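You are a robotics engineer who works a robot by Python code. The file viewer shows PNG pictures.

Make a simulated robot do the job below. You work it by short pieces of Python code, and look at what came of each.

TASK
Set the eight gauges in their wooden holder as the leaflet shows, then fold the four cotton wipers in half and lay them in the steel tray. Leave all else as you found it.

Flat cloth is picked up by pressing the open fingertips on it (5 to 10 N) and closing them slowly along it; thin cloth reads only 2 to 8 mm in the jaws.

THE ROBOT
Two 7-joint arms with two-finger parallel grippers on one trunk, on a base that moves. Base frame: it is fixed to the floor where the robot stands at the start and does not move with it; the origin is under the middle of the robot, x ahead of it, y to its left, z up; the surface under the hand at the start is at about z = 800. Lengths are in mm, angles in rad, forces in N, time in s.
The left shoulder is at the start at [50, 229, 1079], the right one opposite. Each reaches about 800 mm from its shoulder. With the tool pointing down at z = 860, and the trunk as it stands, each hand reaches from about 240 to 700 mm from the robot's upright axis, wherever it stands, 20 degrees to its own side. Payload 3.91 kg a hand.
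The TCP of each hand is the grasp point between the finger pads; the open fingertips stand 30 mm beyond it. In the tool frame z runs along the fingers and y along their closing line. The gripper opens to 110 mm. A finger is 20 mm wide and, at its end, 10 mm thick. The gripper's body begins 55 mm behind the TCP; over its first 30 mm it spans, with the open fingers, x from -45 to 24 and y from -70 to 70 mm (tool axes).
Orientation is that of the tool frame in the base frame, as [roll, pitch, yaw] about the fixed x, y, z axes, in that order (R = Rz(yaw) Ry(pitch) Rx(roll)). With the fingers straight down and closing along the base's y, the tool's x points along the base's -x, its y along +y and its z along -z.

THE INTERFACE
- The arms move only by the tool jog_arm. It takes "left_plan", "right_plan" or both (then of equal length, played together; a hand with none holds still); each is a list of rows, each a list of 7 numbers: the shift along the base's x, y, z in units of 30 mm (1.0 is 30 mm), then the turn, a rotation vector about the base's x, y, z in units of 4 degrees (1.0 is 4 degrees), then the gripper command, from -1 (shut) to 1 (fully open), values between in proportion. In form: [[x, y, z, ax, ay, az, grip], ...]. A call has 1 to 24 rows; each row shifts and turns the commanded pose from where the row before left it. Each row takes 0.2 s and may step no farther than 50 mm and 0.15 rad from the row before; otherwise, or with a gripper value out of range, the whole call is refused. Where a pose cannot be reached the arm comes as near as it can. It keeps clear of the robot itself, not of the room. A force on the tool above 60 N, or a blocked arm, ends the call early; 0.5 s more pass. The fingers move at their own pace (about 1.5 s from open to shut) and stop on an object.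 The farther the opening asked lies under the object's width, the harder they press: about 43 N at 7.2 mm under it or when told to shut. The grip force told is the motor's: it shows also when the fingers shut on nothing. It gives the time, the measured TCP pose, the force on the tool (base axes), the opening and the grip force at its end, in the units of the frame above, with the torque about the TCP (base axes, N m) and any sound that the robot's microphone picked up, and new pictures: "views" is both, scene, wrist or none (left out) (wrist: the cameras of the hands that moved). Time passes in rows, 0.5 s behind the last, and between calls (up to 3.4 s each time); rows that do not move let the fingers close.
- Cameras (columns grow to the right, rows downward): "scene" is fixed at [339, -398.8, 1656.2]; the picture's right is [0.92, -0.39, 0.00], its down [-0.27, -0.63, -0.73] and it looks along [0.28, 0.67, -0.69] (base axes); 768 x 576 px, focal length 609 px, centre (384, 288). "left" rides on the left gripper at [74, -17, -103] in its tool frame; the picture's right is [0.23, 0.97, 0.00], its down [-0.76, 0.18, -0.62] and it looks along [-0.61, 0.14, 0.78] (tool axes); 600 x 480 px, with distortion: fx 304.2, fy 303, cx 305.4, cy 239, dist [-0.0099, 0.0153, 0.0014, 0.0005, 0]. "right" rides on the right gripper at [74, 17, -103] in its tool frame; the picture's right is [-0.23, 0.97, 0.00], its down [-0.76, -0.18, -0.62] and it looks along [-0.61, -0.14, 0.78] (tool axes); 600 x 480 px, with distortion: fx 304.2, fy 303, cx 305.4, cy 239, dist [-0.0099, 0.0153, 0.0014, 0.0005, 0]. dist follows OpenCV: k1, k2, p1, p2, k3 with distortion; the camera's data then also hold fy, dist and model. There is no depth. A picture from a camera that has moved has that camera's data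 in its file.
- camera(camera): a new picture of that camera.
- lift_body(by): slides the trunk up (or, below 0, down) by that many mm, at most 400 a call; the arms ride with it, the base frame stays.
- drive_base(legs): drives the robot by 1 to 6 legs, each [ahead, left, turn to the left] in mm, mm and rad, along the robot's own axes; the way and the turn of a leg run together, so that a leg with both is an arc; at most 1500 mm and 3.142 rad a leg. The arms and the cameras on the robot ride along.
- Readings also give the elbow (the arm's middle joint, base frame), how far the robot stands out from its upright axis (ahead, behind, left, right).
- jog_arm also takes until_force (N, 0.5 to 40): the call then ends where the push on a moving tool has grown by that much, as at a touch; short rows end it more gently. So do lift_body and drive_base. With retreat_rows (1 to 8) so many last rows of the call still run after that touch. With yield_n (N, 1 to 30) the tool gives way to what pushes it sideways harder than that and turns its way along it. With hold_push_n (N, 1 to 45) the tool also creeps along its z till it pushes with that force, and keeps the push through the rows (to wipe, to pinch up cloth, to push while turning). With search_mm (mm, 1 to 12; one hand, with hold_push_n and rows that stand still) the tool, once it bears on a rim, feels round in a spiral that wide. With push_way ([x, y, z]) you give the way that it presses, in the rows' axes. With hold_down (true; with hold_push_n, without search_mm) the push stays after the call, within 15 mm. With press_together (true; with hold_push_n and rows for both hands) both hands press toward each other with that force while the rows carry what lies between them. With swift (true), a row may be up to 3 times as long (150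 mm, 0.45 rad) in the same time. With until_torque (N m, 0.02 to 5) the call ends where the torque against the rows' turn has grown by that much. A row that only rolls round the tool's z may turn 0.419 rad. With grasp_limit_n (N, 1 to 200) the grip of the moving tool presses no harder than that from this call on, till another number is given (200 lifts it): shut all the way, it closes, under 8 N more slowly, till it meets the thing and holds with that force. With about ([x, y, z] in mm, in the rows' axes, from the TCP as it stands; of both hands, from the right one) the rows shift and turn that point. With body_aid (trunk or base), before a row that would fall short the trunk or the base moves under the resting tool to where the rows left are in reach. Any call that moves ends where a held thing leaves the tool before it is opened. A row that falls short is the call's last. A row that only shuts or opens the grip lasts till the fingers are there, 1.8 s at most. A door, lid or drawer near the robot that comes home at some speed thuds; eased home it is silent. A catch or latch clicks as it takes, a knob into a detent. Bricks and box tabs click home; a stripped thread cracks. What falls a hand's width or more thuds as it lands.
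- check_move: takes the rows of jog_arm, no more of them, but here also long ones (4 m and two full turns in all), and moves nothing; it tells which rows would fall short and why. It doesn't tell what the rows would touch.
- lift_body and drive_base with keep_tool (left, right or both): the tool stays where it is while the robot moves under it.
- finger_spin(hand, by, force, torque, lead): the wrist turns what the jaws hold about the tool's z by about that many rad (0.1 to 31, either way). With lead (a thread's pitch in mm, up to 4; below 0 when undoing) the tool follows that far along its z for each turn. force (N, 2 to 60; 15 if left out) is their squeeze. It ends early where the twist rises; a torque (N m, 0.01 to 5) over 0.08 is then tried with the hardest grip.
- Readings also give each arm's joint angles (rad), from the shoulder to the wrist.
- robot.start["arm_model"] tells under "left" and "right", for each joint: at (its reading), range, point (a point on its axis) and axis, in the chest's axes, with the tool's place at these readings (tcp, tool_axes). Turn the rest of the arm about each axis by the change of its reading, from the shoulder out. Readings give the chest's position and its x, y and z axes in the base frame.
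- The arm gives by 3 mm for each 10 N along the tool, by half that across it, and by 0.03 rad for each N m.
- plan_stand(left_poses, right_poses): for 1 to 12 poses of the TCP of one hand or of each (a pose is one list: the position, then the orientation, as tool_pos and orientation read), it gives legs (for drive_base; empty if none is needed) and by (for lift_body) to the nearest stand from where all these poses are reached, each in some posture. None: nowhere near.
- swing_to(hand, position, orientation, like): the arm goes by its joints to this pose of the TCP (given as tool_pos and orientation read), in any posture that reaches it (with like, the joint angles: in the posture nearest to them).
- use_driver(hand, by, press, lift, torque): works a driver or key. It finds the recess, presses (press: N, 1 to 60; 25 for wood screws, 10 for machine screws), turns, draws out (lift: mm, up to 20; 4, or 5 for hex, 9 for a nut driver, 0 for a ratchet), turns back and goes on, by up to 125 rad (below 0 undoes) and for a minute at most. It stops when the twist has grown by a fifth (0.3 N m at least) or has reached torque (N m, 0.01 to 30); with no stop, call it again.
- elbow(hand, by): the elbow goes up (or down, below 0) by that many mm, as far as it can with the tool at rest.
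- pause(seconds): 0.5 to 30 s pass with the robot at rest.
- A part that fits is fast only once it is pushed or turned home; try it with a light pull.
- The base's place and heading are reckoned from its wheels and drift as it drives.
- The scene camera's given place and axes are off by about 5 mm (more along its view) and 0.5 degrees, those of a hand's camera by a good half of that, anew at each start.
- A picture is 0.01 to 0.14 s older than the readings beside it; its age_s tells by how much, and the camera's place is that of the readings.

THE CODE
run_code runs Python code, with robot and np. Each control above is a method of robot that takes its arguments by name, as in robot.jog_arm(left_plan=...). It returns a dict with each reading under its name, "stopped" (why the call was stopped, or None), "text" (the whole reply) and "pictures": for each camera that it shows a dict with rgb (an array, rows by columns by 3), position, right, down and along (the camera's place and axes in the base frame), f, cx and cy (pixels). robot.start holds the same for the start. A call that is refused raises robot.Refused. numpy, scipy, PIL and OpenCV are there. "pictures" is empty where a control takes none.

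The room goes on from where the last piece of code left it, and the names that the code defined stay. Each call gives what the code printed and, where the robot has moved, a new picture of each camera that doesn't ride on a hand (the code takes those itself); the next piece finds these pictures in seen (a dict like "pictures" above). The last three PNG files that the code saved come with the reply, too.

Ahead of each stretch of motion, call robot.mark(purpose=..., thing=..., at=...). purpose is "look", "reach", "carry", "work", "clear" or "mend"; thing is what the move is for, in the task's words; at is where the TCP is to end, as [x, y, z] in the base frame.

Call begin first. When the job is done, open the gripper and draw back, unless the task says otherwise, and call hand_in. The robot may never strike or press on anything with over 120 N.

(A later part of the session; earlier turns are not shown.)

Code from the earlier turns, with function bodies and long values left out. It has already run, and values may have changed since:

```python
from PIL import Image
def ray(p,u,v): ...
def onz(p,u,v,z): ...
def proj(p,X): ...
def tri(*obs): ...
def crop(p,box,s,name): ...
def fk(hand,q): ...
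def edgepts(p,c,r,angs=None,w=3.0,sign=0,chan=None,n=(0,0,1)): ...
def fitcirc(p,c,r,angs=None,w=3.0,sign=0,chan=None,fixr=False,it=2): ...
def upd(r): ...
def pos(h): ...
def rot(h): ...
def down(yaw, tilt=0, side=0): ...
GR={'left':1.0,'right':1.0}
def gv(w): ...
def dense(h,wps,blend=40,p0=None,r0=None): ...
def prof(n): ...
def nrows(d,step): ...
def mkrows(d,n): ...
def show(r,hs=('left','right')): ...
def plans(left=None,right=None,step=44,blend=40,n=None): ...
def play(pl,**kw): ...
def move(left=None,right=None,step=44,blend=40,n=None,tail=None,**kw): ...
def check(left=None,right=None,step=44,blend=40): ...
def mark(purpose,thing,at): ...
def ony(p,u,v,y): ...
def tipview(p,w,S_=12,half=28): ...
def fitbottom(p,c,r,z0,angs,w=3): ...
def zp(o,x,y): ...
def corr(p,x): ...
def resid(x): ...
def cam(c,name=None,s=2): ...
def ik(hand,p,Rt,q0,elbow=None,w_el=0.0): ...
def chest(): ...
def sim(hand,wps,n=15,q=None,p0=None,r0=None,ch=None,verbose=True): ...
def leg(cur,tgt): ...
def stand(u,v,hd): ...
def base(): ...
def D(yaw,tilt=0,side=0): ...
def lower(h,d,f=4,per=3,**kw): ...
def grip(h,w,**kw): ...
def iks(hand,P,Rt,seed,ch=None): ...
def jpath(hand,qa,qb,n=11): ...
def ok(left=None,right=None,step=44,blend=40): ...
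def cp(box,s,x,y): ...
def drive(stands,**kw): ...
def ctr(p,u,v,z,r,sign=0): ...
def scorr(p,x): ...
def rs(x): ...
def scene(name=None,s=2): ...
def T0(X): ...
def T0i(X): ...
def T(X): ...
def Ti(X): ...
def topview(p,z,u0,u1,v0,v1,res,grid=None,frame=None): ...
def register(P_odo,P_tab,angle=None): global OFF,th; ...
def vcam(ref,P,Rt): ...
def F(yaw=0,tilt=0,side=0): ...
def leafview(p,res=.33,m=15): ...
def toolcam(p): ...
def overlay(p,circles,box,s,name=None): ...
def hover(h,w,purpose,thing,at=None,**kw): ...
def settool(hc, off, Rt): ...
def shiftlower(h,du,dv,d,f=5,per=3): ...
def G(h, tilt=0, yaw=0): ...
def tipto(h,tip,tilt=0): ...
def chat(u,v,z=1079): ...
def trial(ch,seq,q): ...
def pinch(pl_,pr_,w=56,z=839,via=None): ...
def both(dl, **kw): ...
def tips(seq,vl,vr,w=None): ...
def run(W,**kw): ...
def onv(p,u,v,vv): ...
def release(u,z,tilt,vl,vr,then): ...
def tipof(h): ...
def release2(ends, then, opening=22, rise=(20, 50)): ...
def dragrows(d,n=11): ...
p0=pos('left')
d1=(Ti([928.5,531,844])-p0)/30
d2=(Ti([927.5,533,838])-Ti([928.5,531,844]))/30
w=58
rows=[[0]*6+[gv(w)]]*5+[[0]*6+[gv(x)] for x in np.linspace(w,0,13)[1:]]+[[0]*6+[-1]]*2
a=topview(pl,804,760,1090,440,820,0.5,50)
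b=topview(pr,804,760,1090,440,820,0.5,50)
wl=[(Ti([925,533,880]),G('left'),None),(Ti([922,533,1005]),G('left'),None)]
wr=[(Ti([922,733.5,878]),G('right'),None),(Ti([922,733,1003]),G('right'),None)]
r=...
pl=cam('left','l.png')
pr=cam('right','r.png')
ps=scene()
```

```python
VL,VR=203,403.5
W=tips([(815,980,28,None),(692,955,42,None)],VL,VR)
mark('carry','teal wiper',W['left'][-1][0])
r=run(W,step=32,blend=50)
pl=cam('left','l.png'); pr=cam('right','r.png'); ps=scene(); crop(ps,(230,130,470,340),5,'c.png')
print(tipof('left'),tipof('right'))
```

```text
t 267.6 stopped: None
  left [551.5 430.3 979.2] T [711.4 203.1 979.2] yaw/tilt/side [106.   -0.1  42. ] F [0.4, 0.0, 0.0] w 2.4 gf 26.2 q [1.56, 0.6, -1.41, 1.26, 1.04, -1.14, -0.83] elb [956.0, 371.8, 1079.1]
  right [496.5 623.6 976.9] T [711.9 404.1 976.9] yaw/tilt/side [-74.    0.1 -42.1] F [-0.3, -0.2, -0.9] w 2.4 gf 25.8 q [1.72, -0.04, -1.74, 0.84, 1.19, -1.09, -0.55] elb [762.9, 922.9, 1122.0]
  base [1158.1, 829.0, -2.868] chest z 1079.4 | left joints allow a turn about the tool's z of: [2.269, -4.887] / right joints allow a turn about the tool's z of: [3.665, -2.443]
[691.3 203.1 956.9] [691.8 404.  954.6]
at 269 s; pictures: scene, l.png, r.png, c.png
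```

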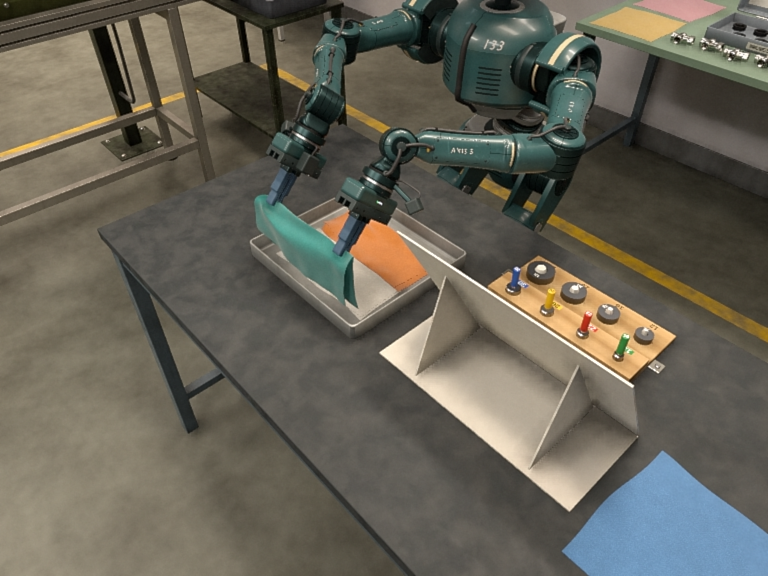

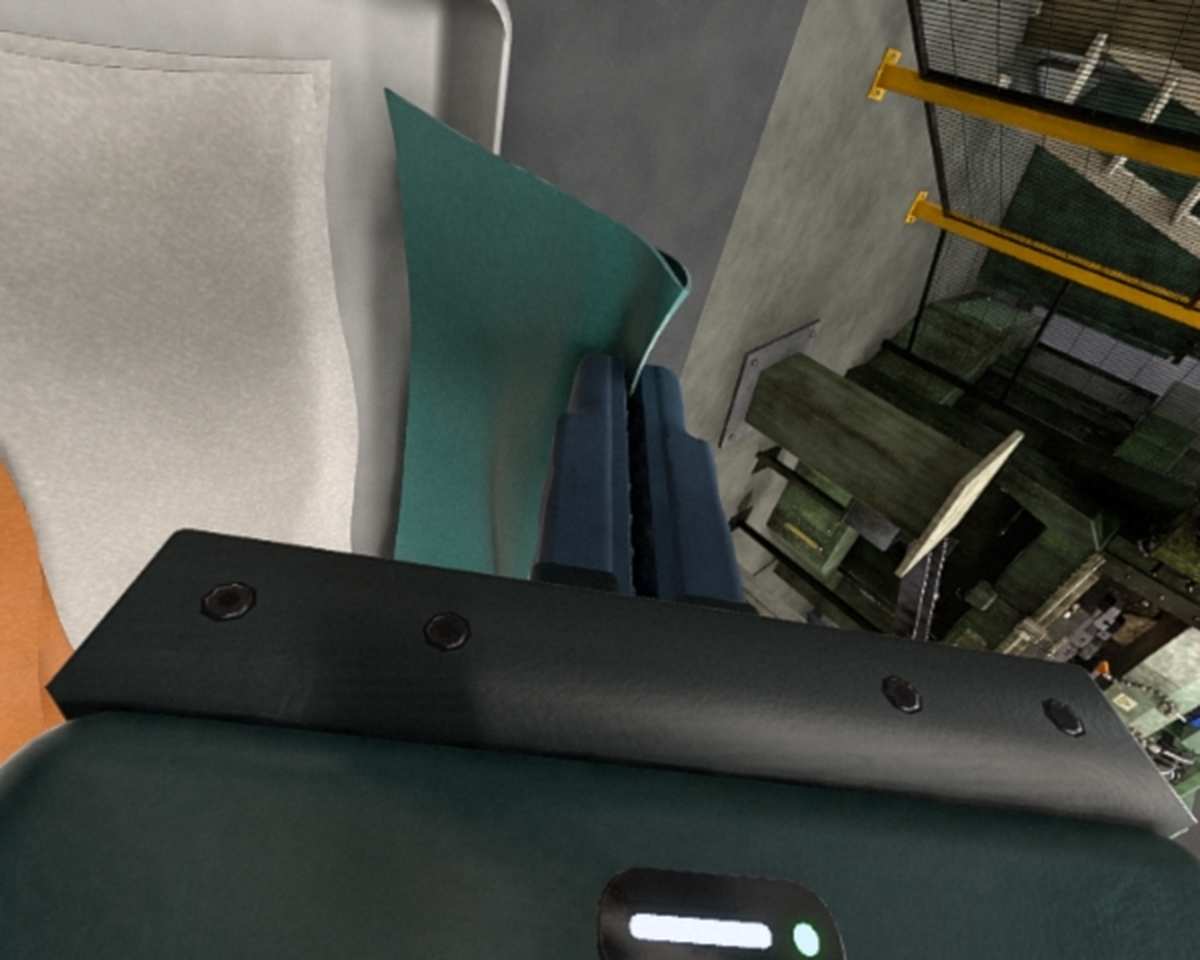

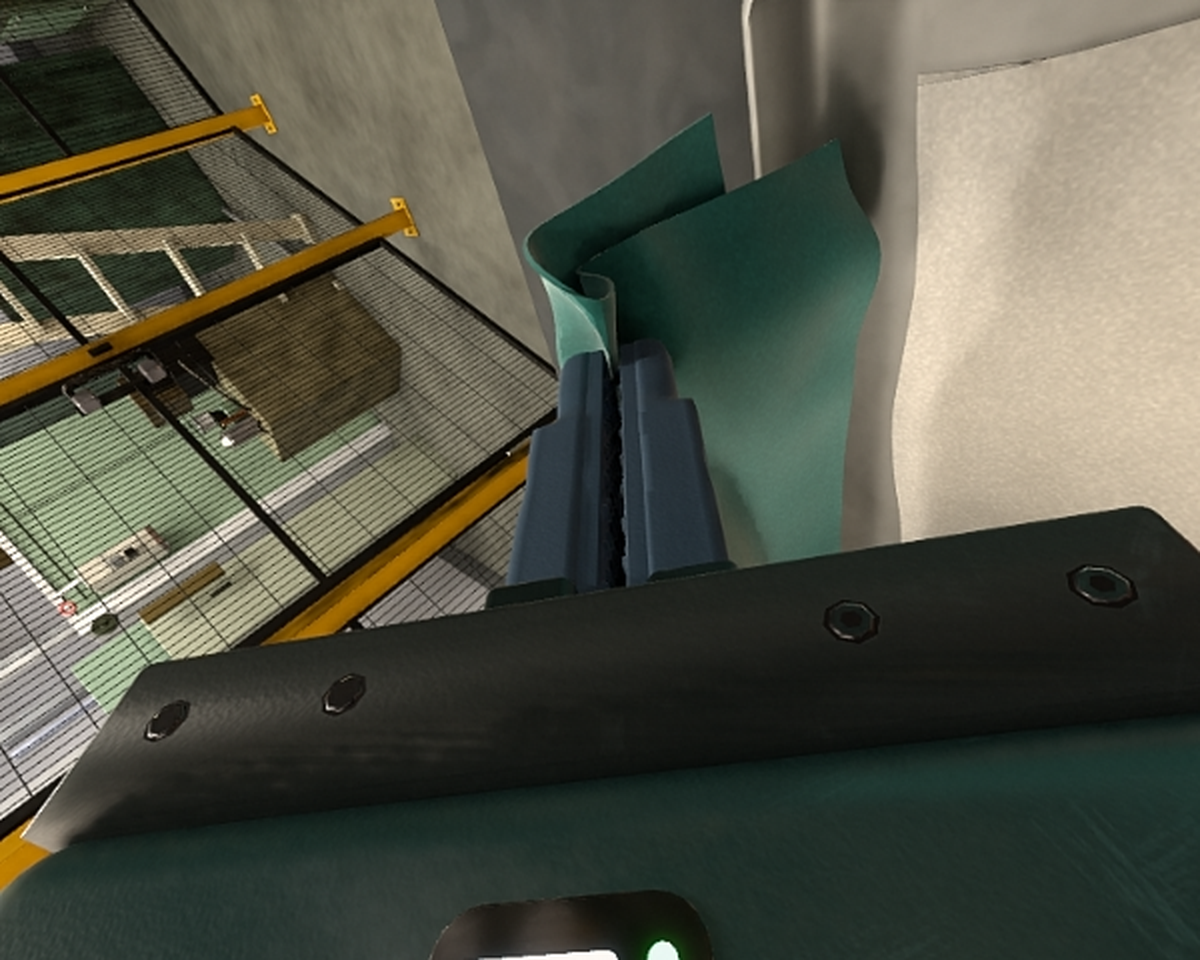

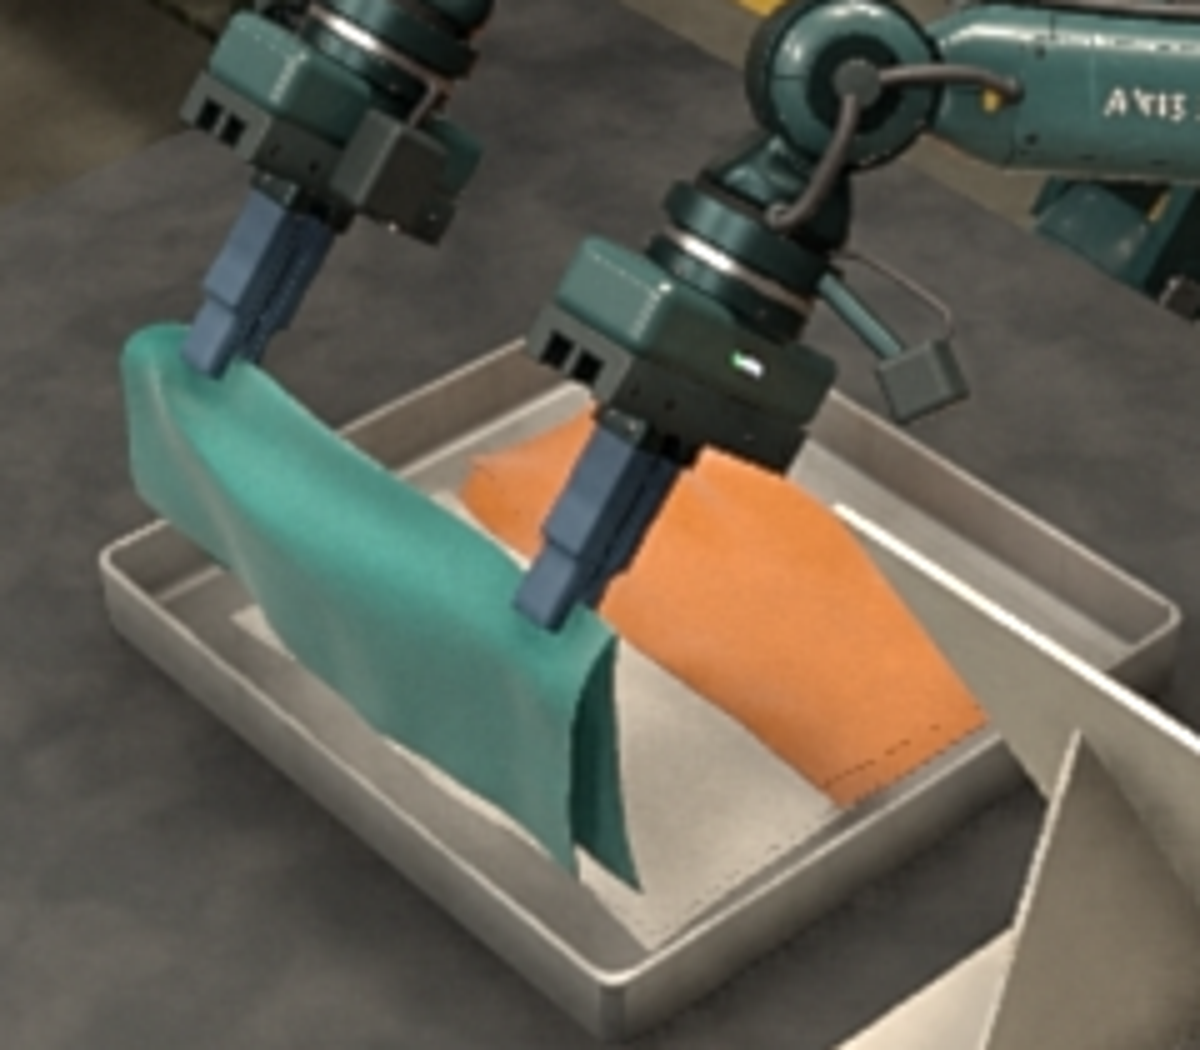

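```python
def bray(p,x,y,Tf):
    o,d=ray(p,x,y); return Tf(o),Tf(o+d)-Tf(o)
def btri(*rs):
    A=np.zeros((3,3));b=np.zeros(3)
    for o,d in rs:
        d=d/np.linalg.norm(d);M=np.eye(3)-np.outer(d,d);A+=M;b+=M@o
    X=np.linalg.solve(A,b);return X.round(1),[round(float(np.linalg.norm(np.cross(X-o,d/np.linalg.norm(d)))),1) for o,d in rs]
def sc(x,y,box=(230,130),s=5): return bray(ps,box[0]+x/s-0.5,box[1]+y/s-0.5,T0)
print('R far',btri(bray(pr,711/2,114/2,T),sc(135,495)))
print('L near',btri(bray(pl,386/2,88/2,T),sc(641,892)))
print('white L far corner',T(onz(pl,330/2,60/2,809)),T0(onz(ps,230+652/5,130+948/5,807)))
print('white R far corner',T(onz(pr,918/2,74/2,807)),T0(onz(ps,230+232/5,130+612/5,807)))
for v in (430,440): print(v,T(onv(pr,835/2,140/2,v)) if False else '', end=' ')
o,d=bray(pr,835/2,140/2,T)
for z in (835,845,855): print('R near',(o+d*(z-o[2])/d[2]).round(0))
o,d=sc(578,880)
for v in (165,175): print('L far',(o+d*(v-o[1])/d[1]).round(0))
print('rim far',T(onz(pr,757/2,170/2,843)),T(onz(pl,497/2,150/2,843)))
```

```text
R far (array([672.6, 443.7, 879.5]), [0.3, 0.3])
L near (array([699.4, 159.3, 840.1]), [5.9, 5.9])
white L far corner [699.1 164.2 809. ] [704.6 150.9 807. ]
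white R far corner [699.9 433.7 807. ] [702.6 429.1 807. ]
430  440  R near [686. 424. 835.]
R near [691. 426. 845.]
R near [696. 429. 855.]
L far [680. 165. 851.]
L far [688. 175. 839.]
rim far [662. 418. 843.] [656.6 178.6 843. ]
at 269 s; pictures: none, as the robot has not moved
```

```python
W=tips([(699,930,41,None),(712,903,39,None),(765,850,33,None),(798,826,30,None)],VL,VR)
mark('carry','teal wiper',W['left'][-1][0])
r=run(W,step=18,blend=25)
pl=cam('left','l.png'); pr=cam('right','r.png'); ps=scene(); crop(ps,(230,130,470,340),5,'c.png')
print(tipof('left'),tipof('right'))
```

```text
t 271.6 stopped: None
  left [650.3 458.2 853.6] T [814.  202.6 853.6] yaw/tilt/side [106.    0.2  30.2] F [0.2, 0.1, 0.1] w 2.4 gf 26.1 q [1.37, 0.78, -1.48, 1.63, 1.01, -1.19, -0.62] elb [1004.0, 338.1, 1035.0]
  right [593.5 651.2 852.3] T [812.8 403.8 852.3] yaw/tilt/side [-74.   -0.1 -30.2] F [-0.5, 0.1, -0.4] w 2.4 gf 25.8 q [1.59, 0.1, -1.82, 1.27, 1.14, -1.17, -0.26] elb [745.8, 963.9, 1082.0]
  base [1158.0, 829.0, -2.868] chest z 1079.8 | left joints allow a turn about the tool's z of: [2.443, -4.887] / right joints allow a turn about the tool's z of: [4.014, -2.793]
[798.9 202.7 827.7] [797.7 403.8 826.4]
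at 272 s; pictures: scene, l.png, r.png, c.png
```

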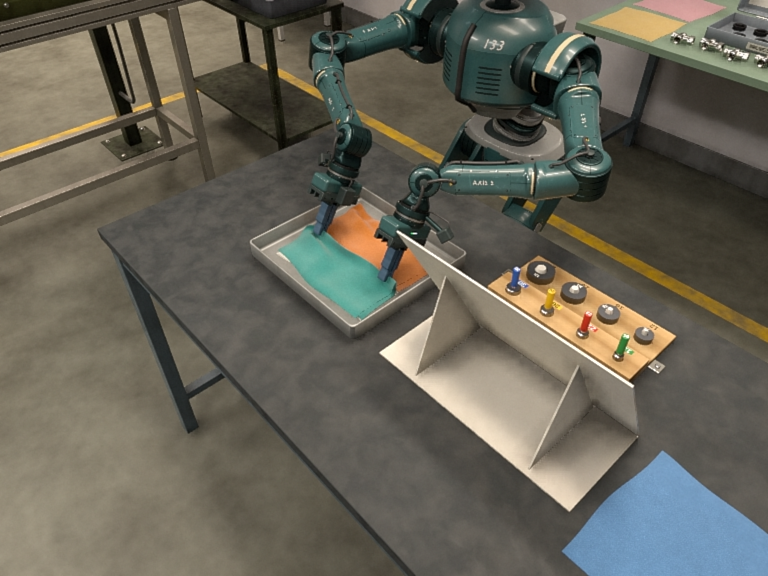

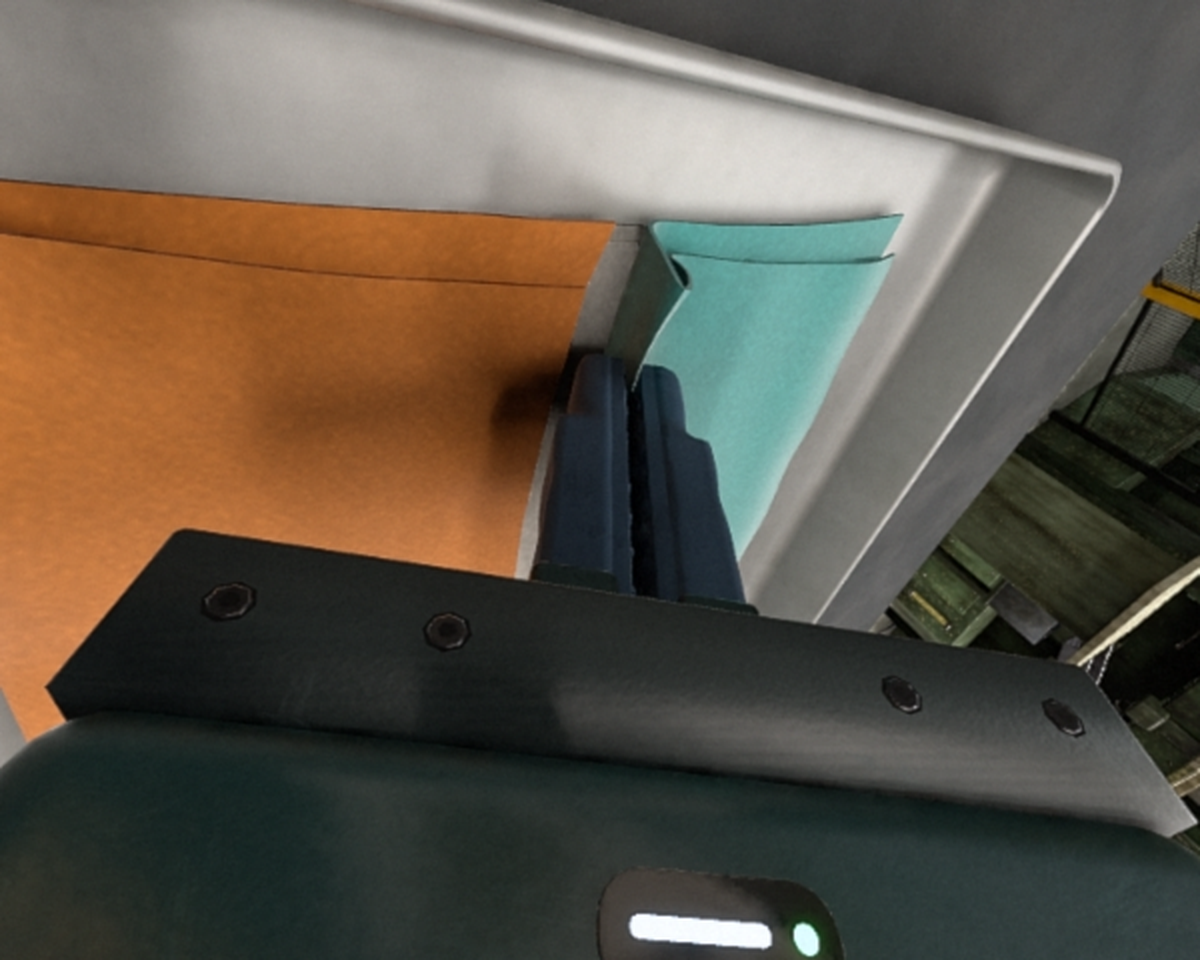

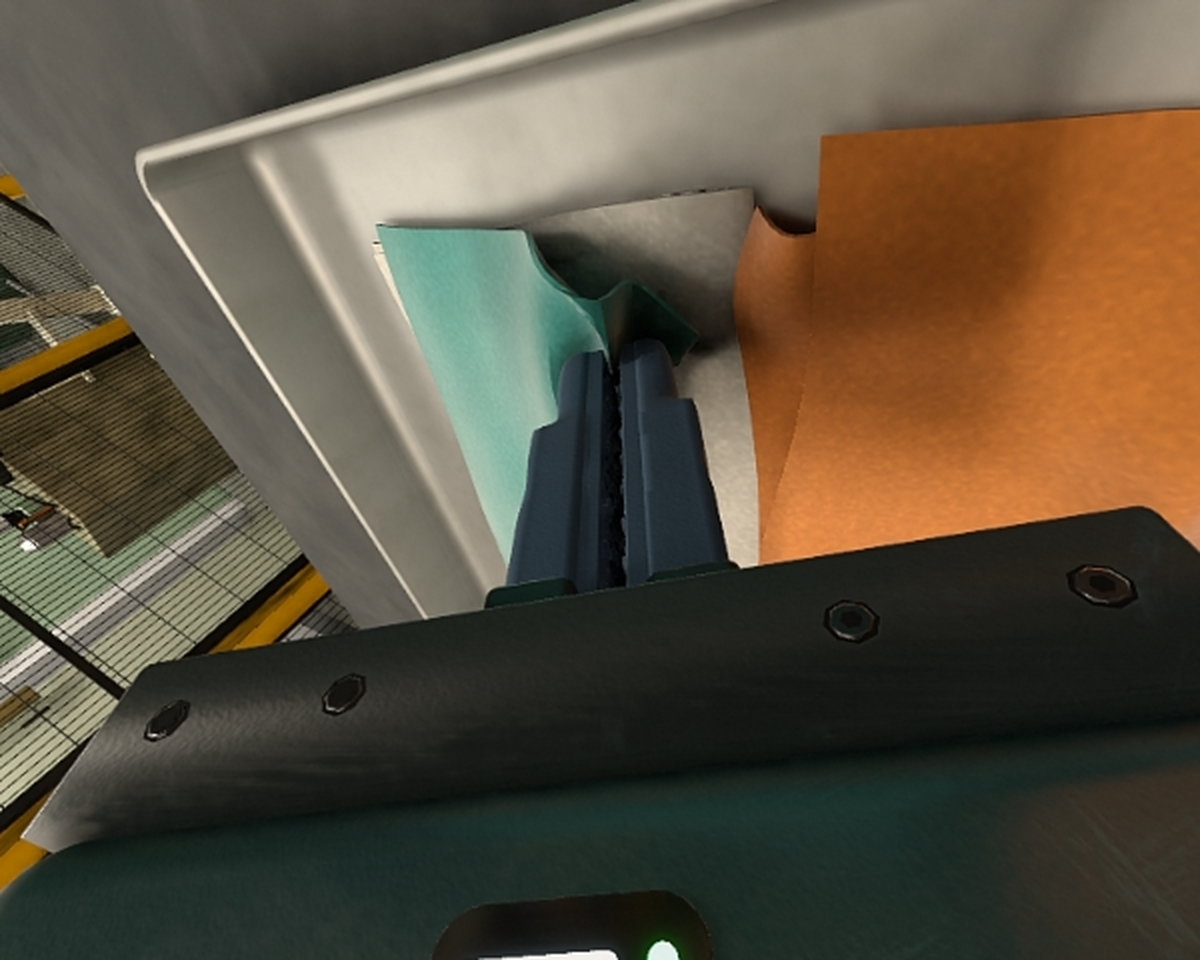

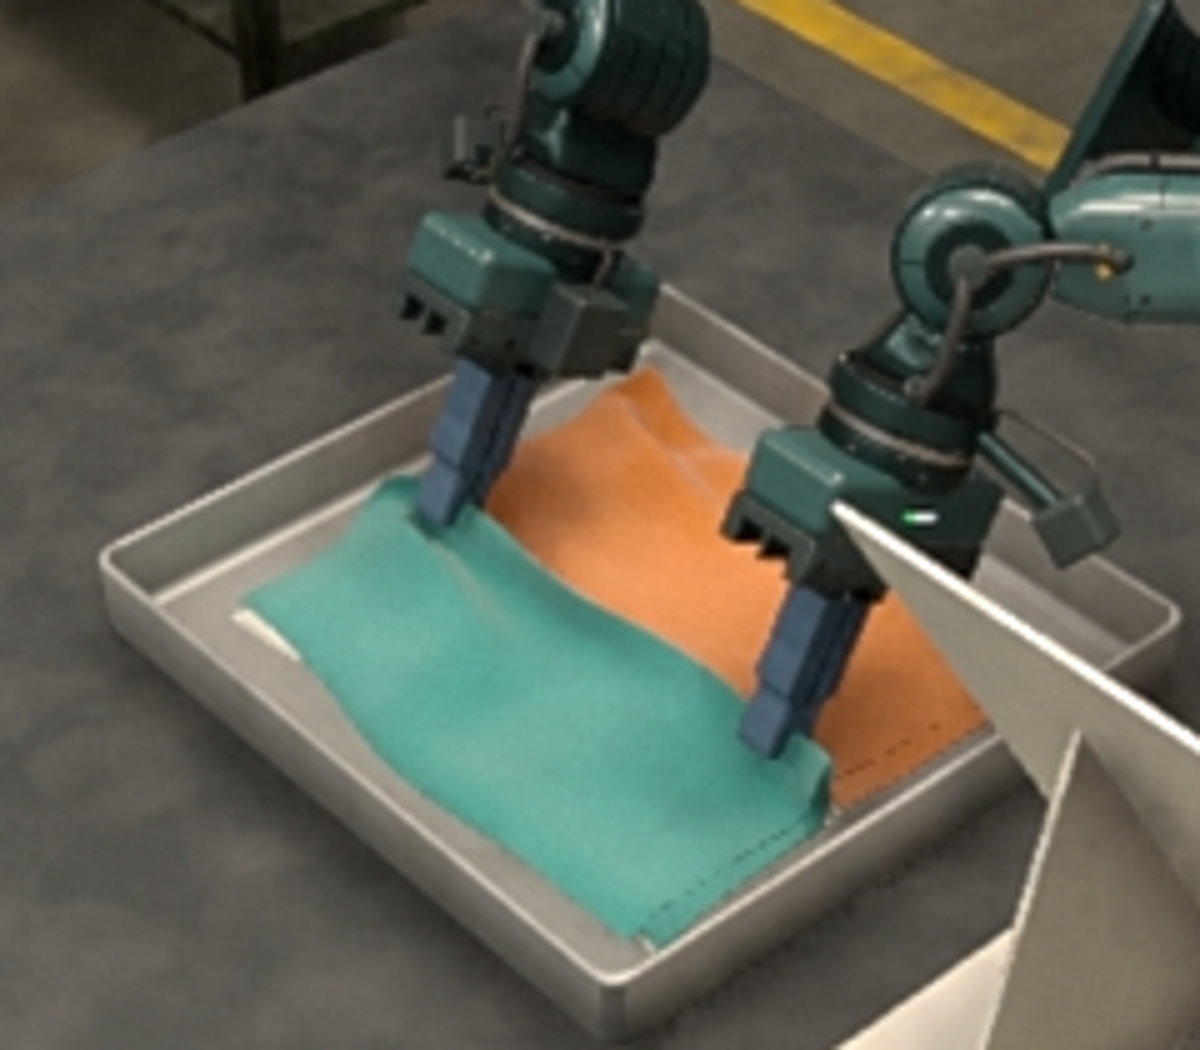

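```python
mark('clear','teal wiper',Ti([935,193,990]))
r=release2({'left':(811,VL,822,27),'right':(813,VR,822,27)},
  then={'left':[(Ti([935,195,990]),G('left',14),20)],'right':[(Ti([935,395,990]),G('right',14),20)]},opening=22,rise=(20,50))
pl=cam('left','l.png'); pr=cam('right','r.png'); ps=scene(); crop(ps,(240,170,480,340),6,'c.png')
```

```text
t 274.6 stopped: None
  left [768.3 483.7 990.6] T [934.5 194.5 990.6] yaw/tilt/side [106.1   0.1  13.9] F [0.0, -0.1, 0.2] w 21.1 gf 0.1 q [1.63, 0.92, -1.34, 1.91, 1.5, -1.69, -0.59] elb [1039.0, 315.1, 1096.9]
  right [714.  676.3 989.9] T [935.5 394.6 989.9] yaw/tilt/side [-73.7   0.2 -13.8] F [0.0, 0.0, -0.1] w 21.6 gf 0.1 q [1.83, 0.18, -1.59, 1.55, 1.59, -1.55, -0.2] elb [752.0, 990.1, 1158.9]
  base [1158.0, 829.0, -2.868] chest z 1079.7 | left joints allow a turn about the tool's z of: [2.269, -3.491] / right joints allow a turn about the tool's z of: [3.142, -2.793]
at 275 s; pictures: scene, l.png, r.png, c.png
```

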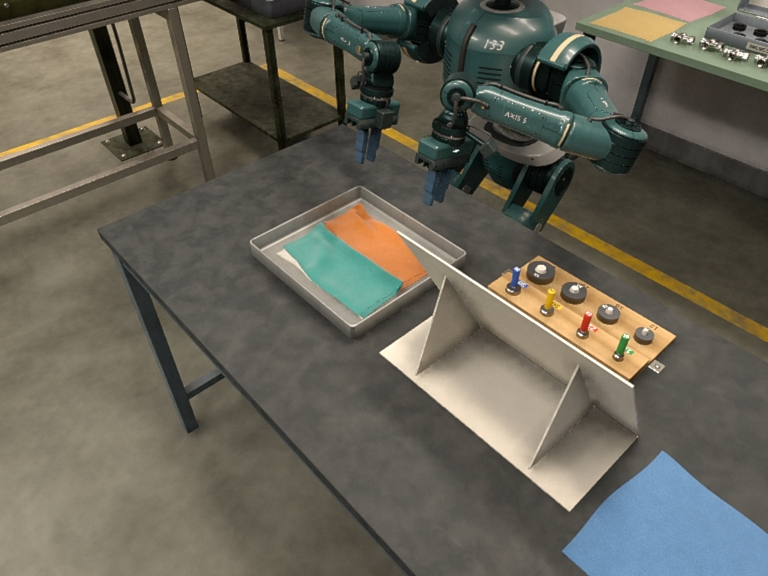

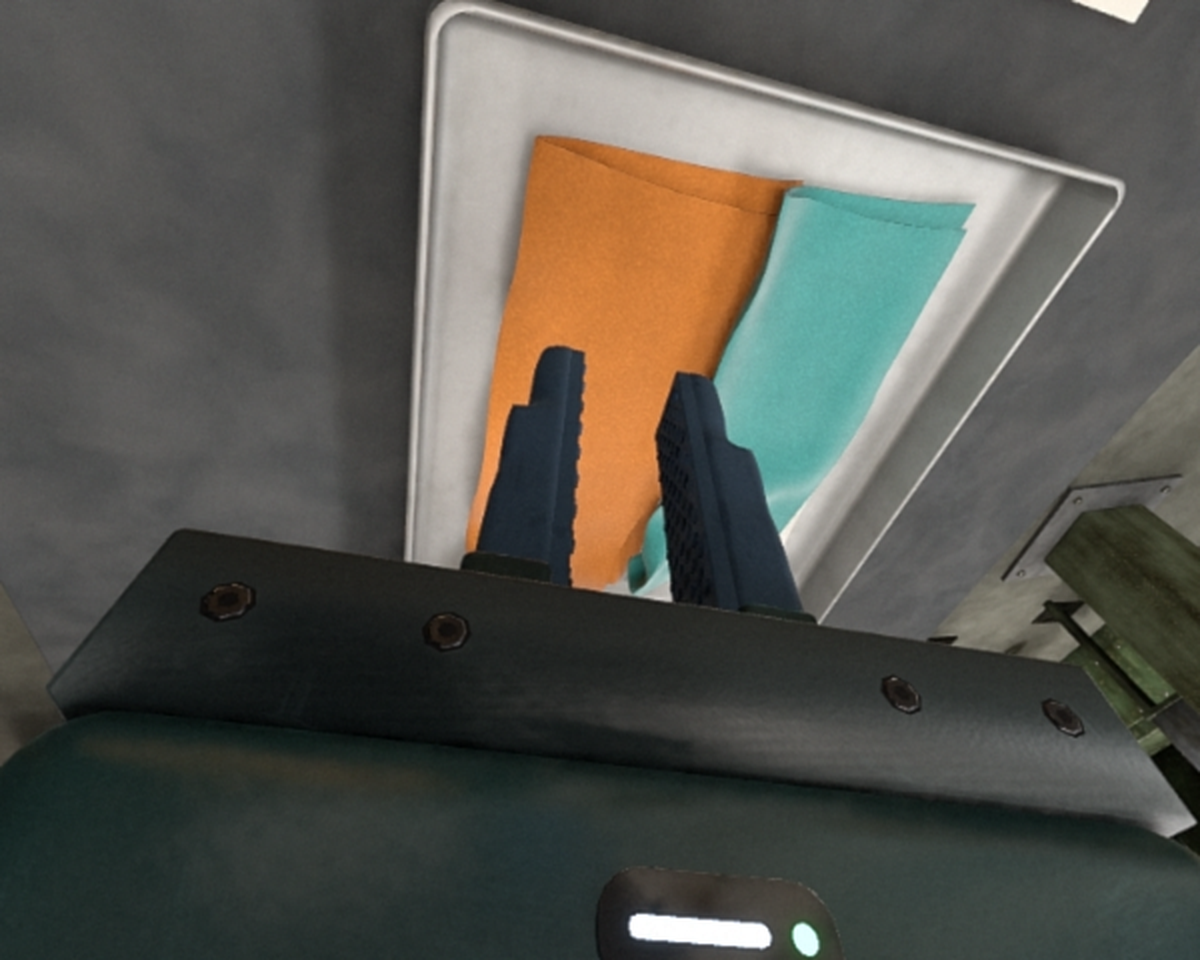

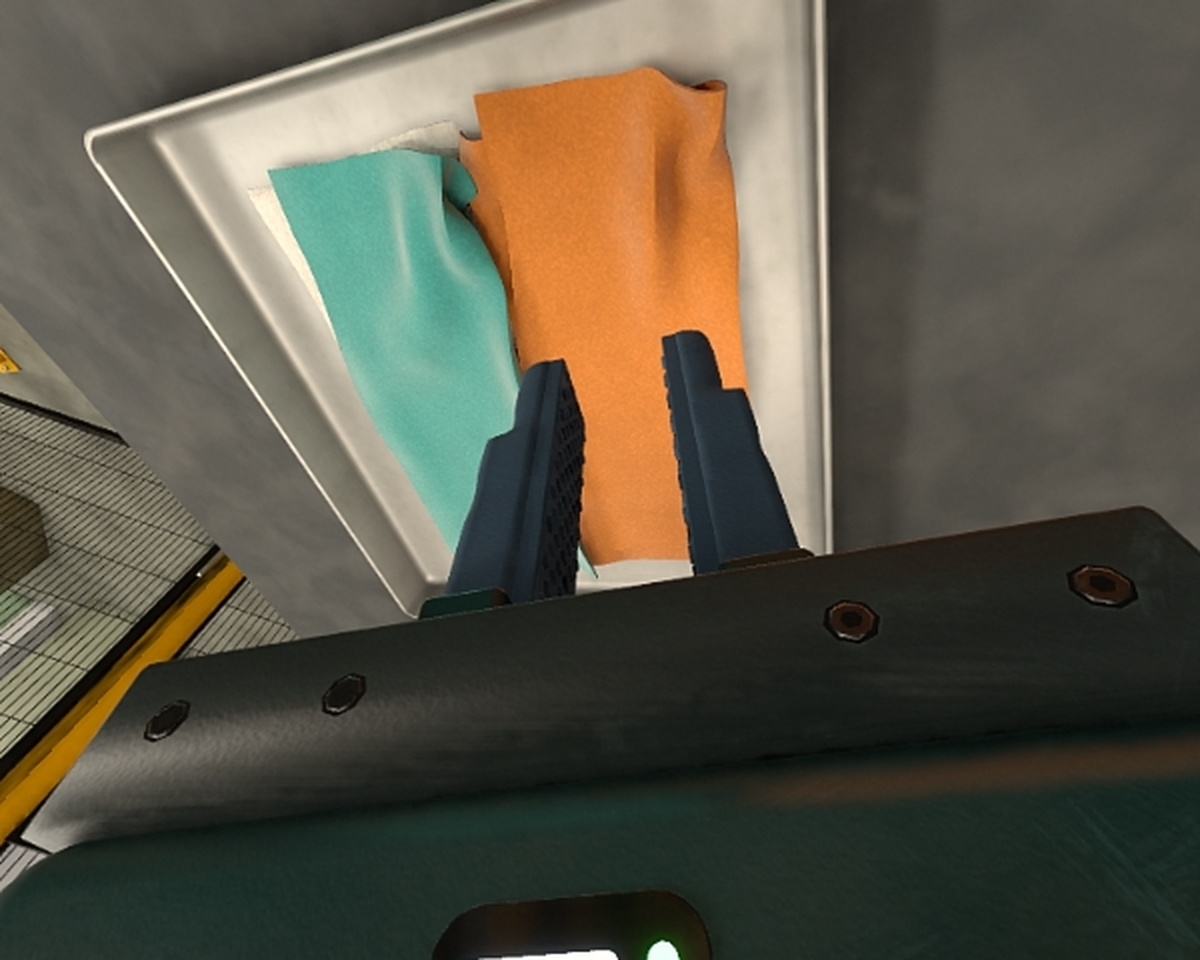

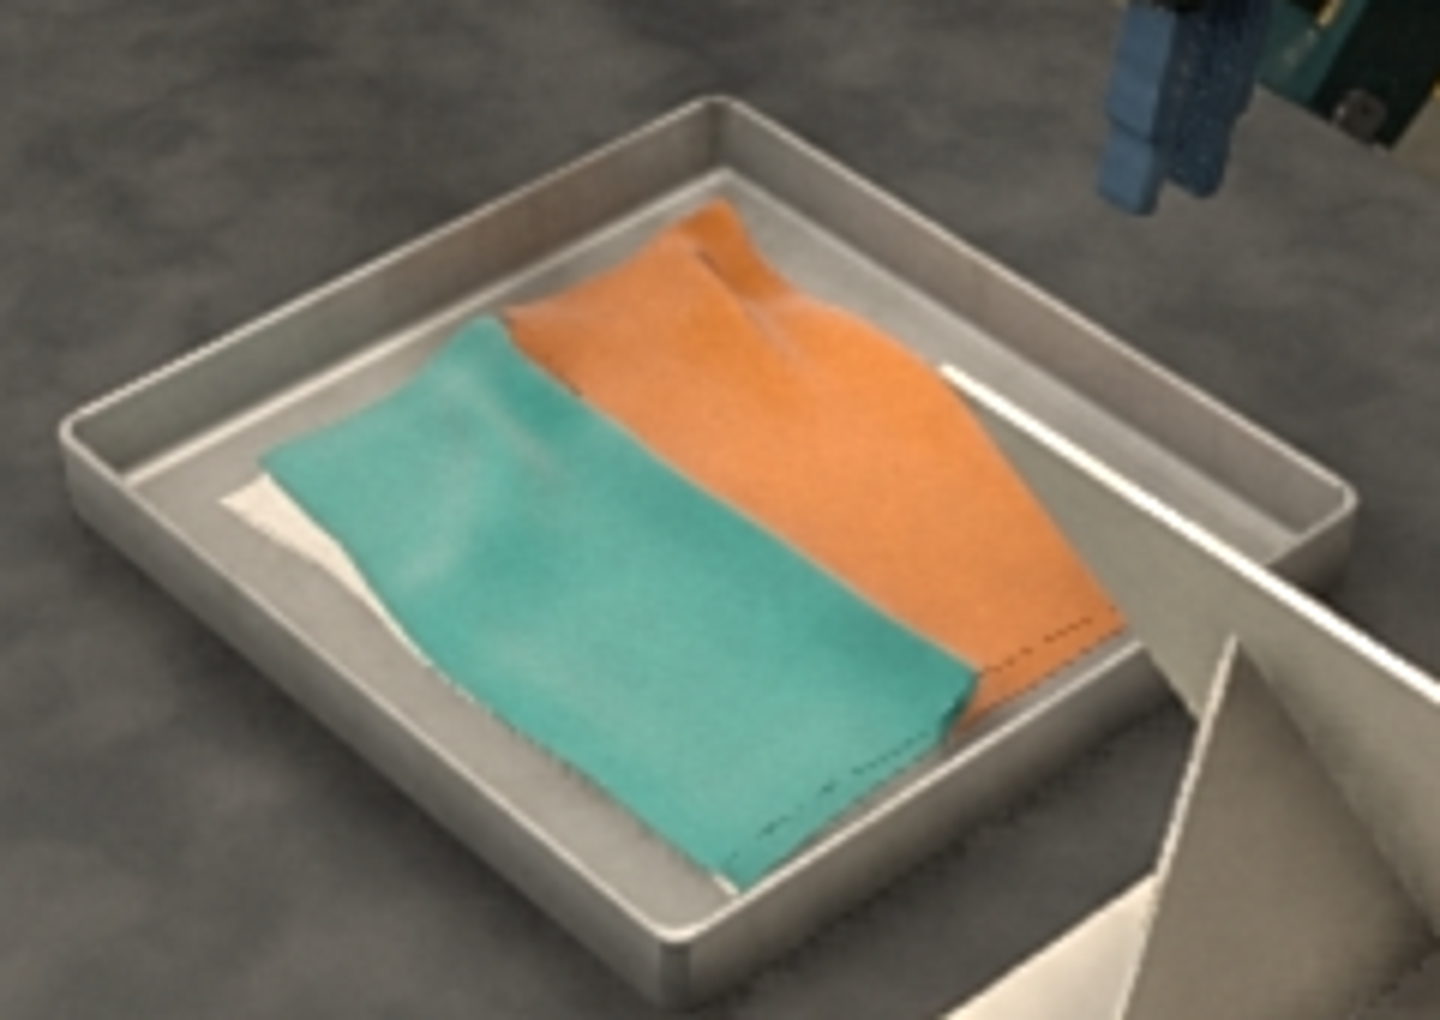

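```python
def stack(c,n=6):
    ps_=[cam(c) for _ in range(n)];p=dict(ps_[-1]);p['rgb']=np.mean([q['rgb'].astype(float) for q in ps_],0).round().astype(np.uint8);return p
pr=stack('right');pl=stack('left')
crop(pr,(100,20,400,230),5,'c.png')
a=topview(pl,812,650,990,120,490,0.5,50);b=topview(pr,812,650,990,120,490,0.5,50)
Image.fromarray(np.hstack([b,a])).save('tv.png')
crop(pl,(290,200,430,320),8,'c2.png')
```

```text
at 275 s; pictures: c.png, tv.png, c2.png
```

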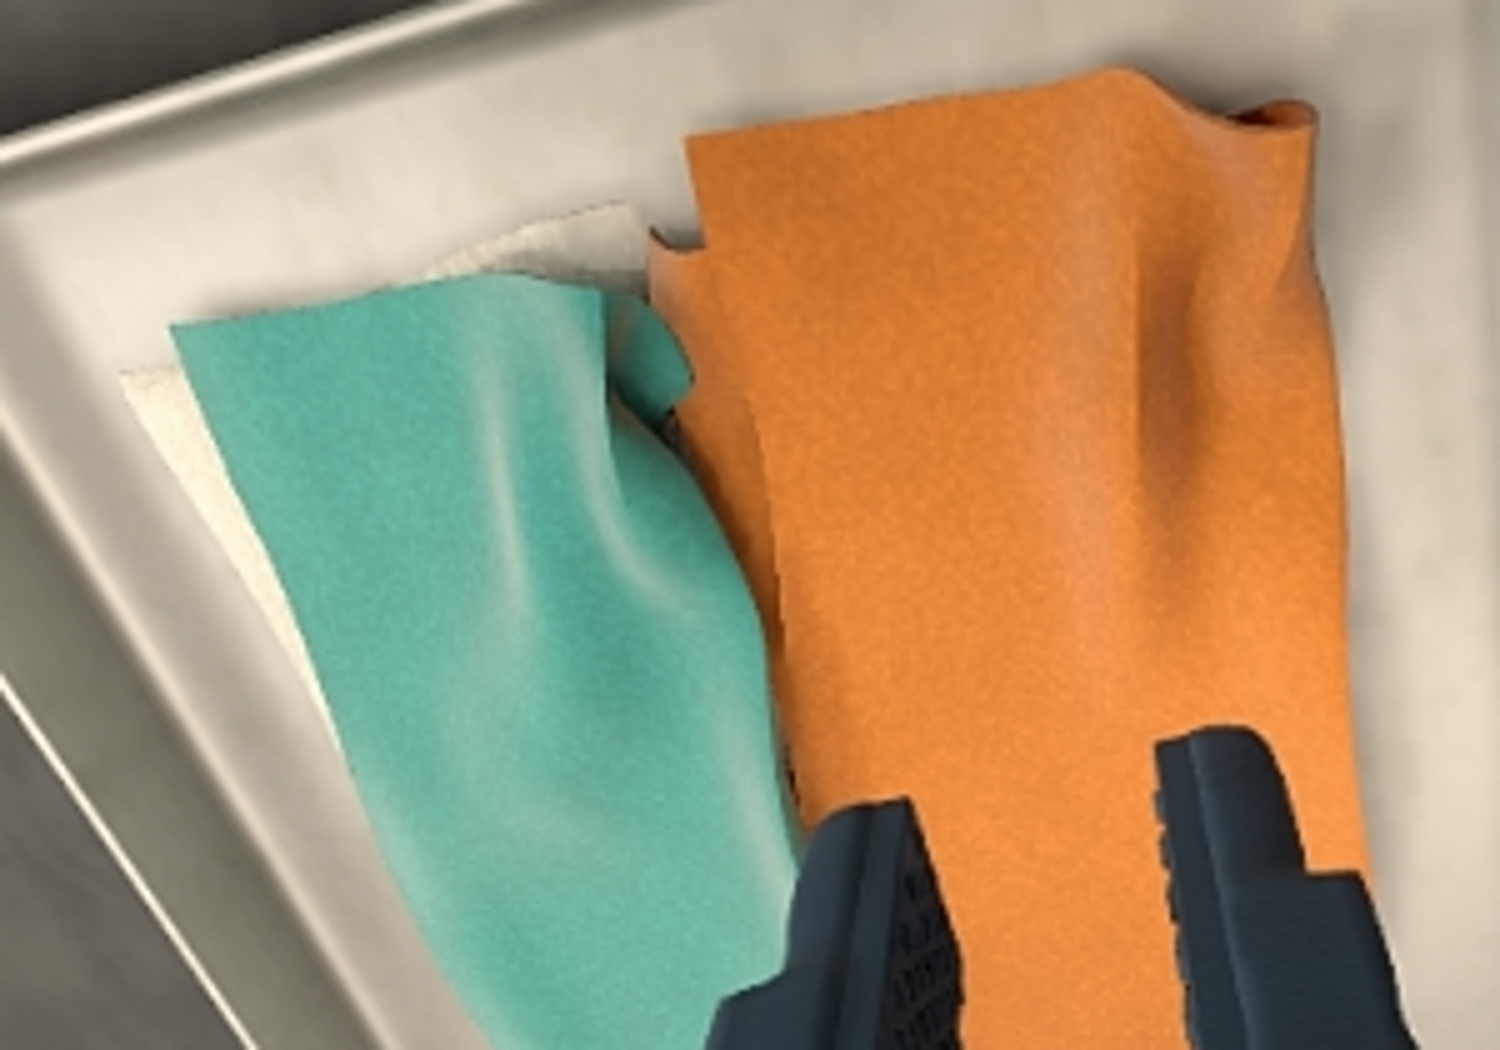

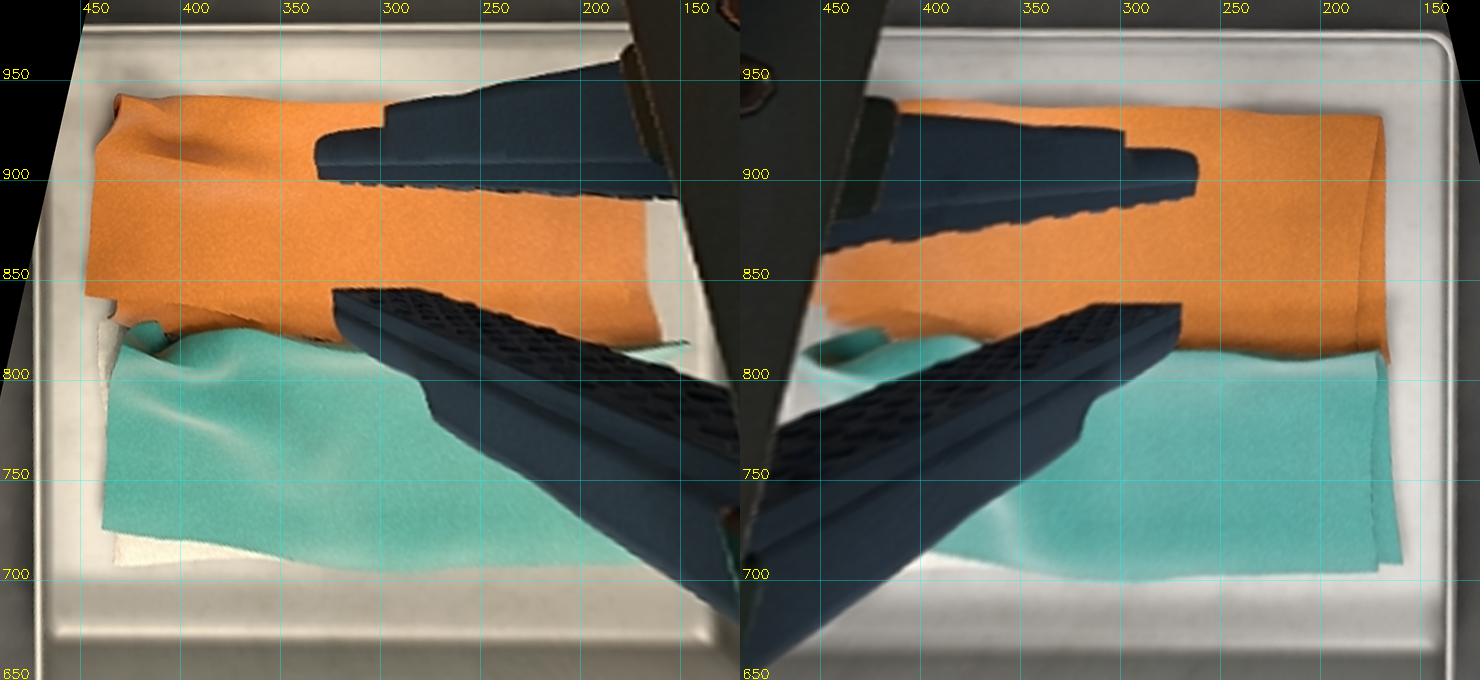

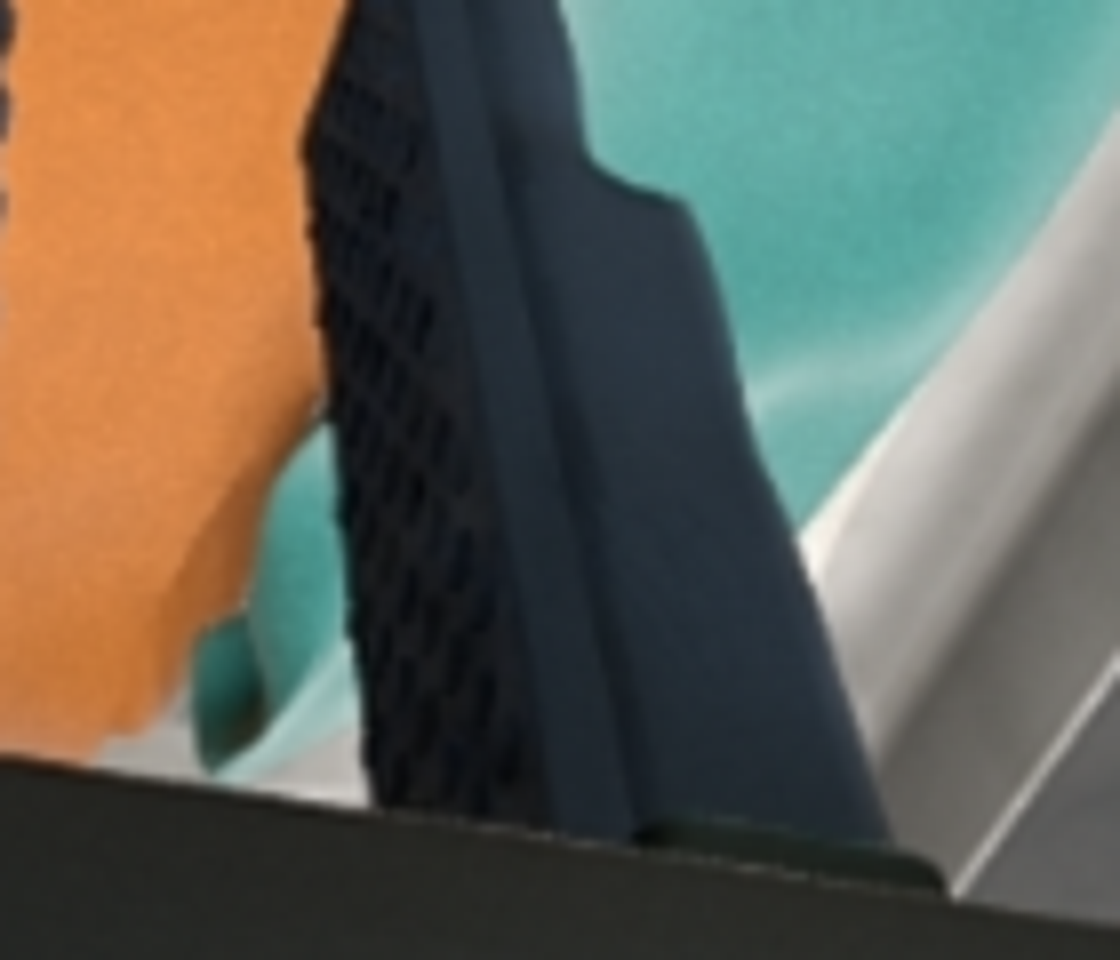

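```python
pl0,pr0,ps0=pl,pr,stack('scene') if False else scene()
W={'left':[(*tipto('left',[815,205,872],10),40)],'right':[(*tipto('right',[812,398,870],10),40)]}
mark('mend','teal wiper (lower corner rolled under)',W['left'][-1][0])
r=run(W,step=36)
pl=stack('left');pr=stack('right')
crop(pl,(100,40,500,320),3.5,'l.png');crop(pr,(100,40,500,320),3.5,'r.png')
a=topview(pl,815,680,900,130,300,0.25,20);b=topview(pr,815,680,900,310,480,0.25,20)
Image.fromarray(np.hstack([b,a])).save('tv.png')
```

```text
t 276.3 stopped: None
  left [655.2 462.6 901. ] T [820.  205.5 901. ] yaw/tilt/side [106.   0.  10.] F [0.3, -0.1, 0.7] w 38.9 gf 0.0 q [1.49, 0.64, -1.41, 1.35, 1.37, -1.53, -0.86] elb [966.1, 364.0, 1062.0]
  right [599.3 646.4 899. ] T [817.  397.6 899. ] yaw/tilt/side [-73.9  -0.1 -10.1] F [-0.1, 0.1, -0.1] w 39.2 gf 0.1 q [1.62, -0.02, -1.64, 0.91, 1.51, -1.44, -0.64] elb [758.0, 928.0, 1093.0]
  base [1158.0, 829.0, -2.868] chest z 1079.7 | left joints allow a turn about the tool's z of: [2.094, -3.84] / right joints allow a turn about the tool's z of: [3.665, -2.269]
at 276 s; pictures: scene, l.png, r.png, tv.png
```

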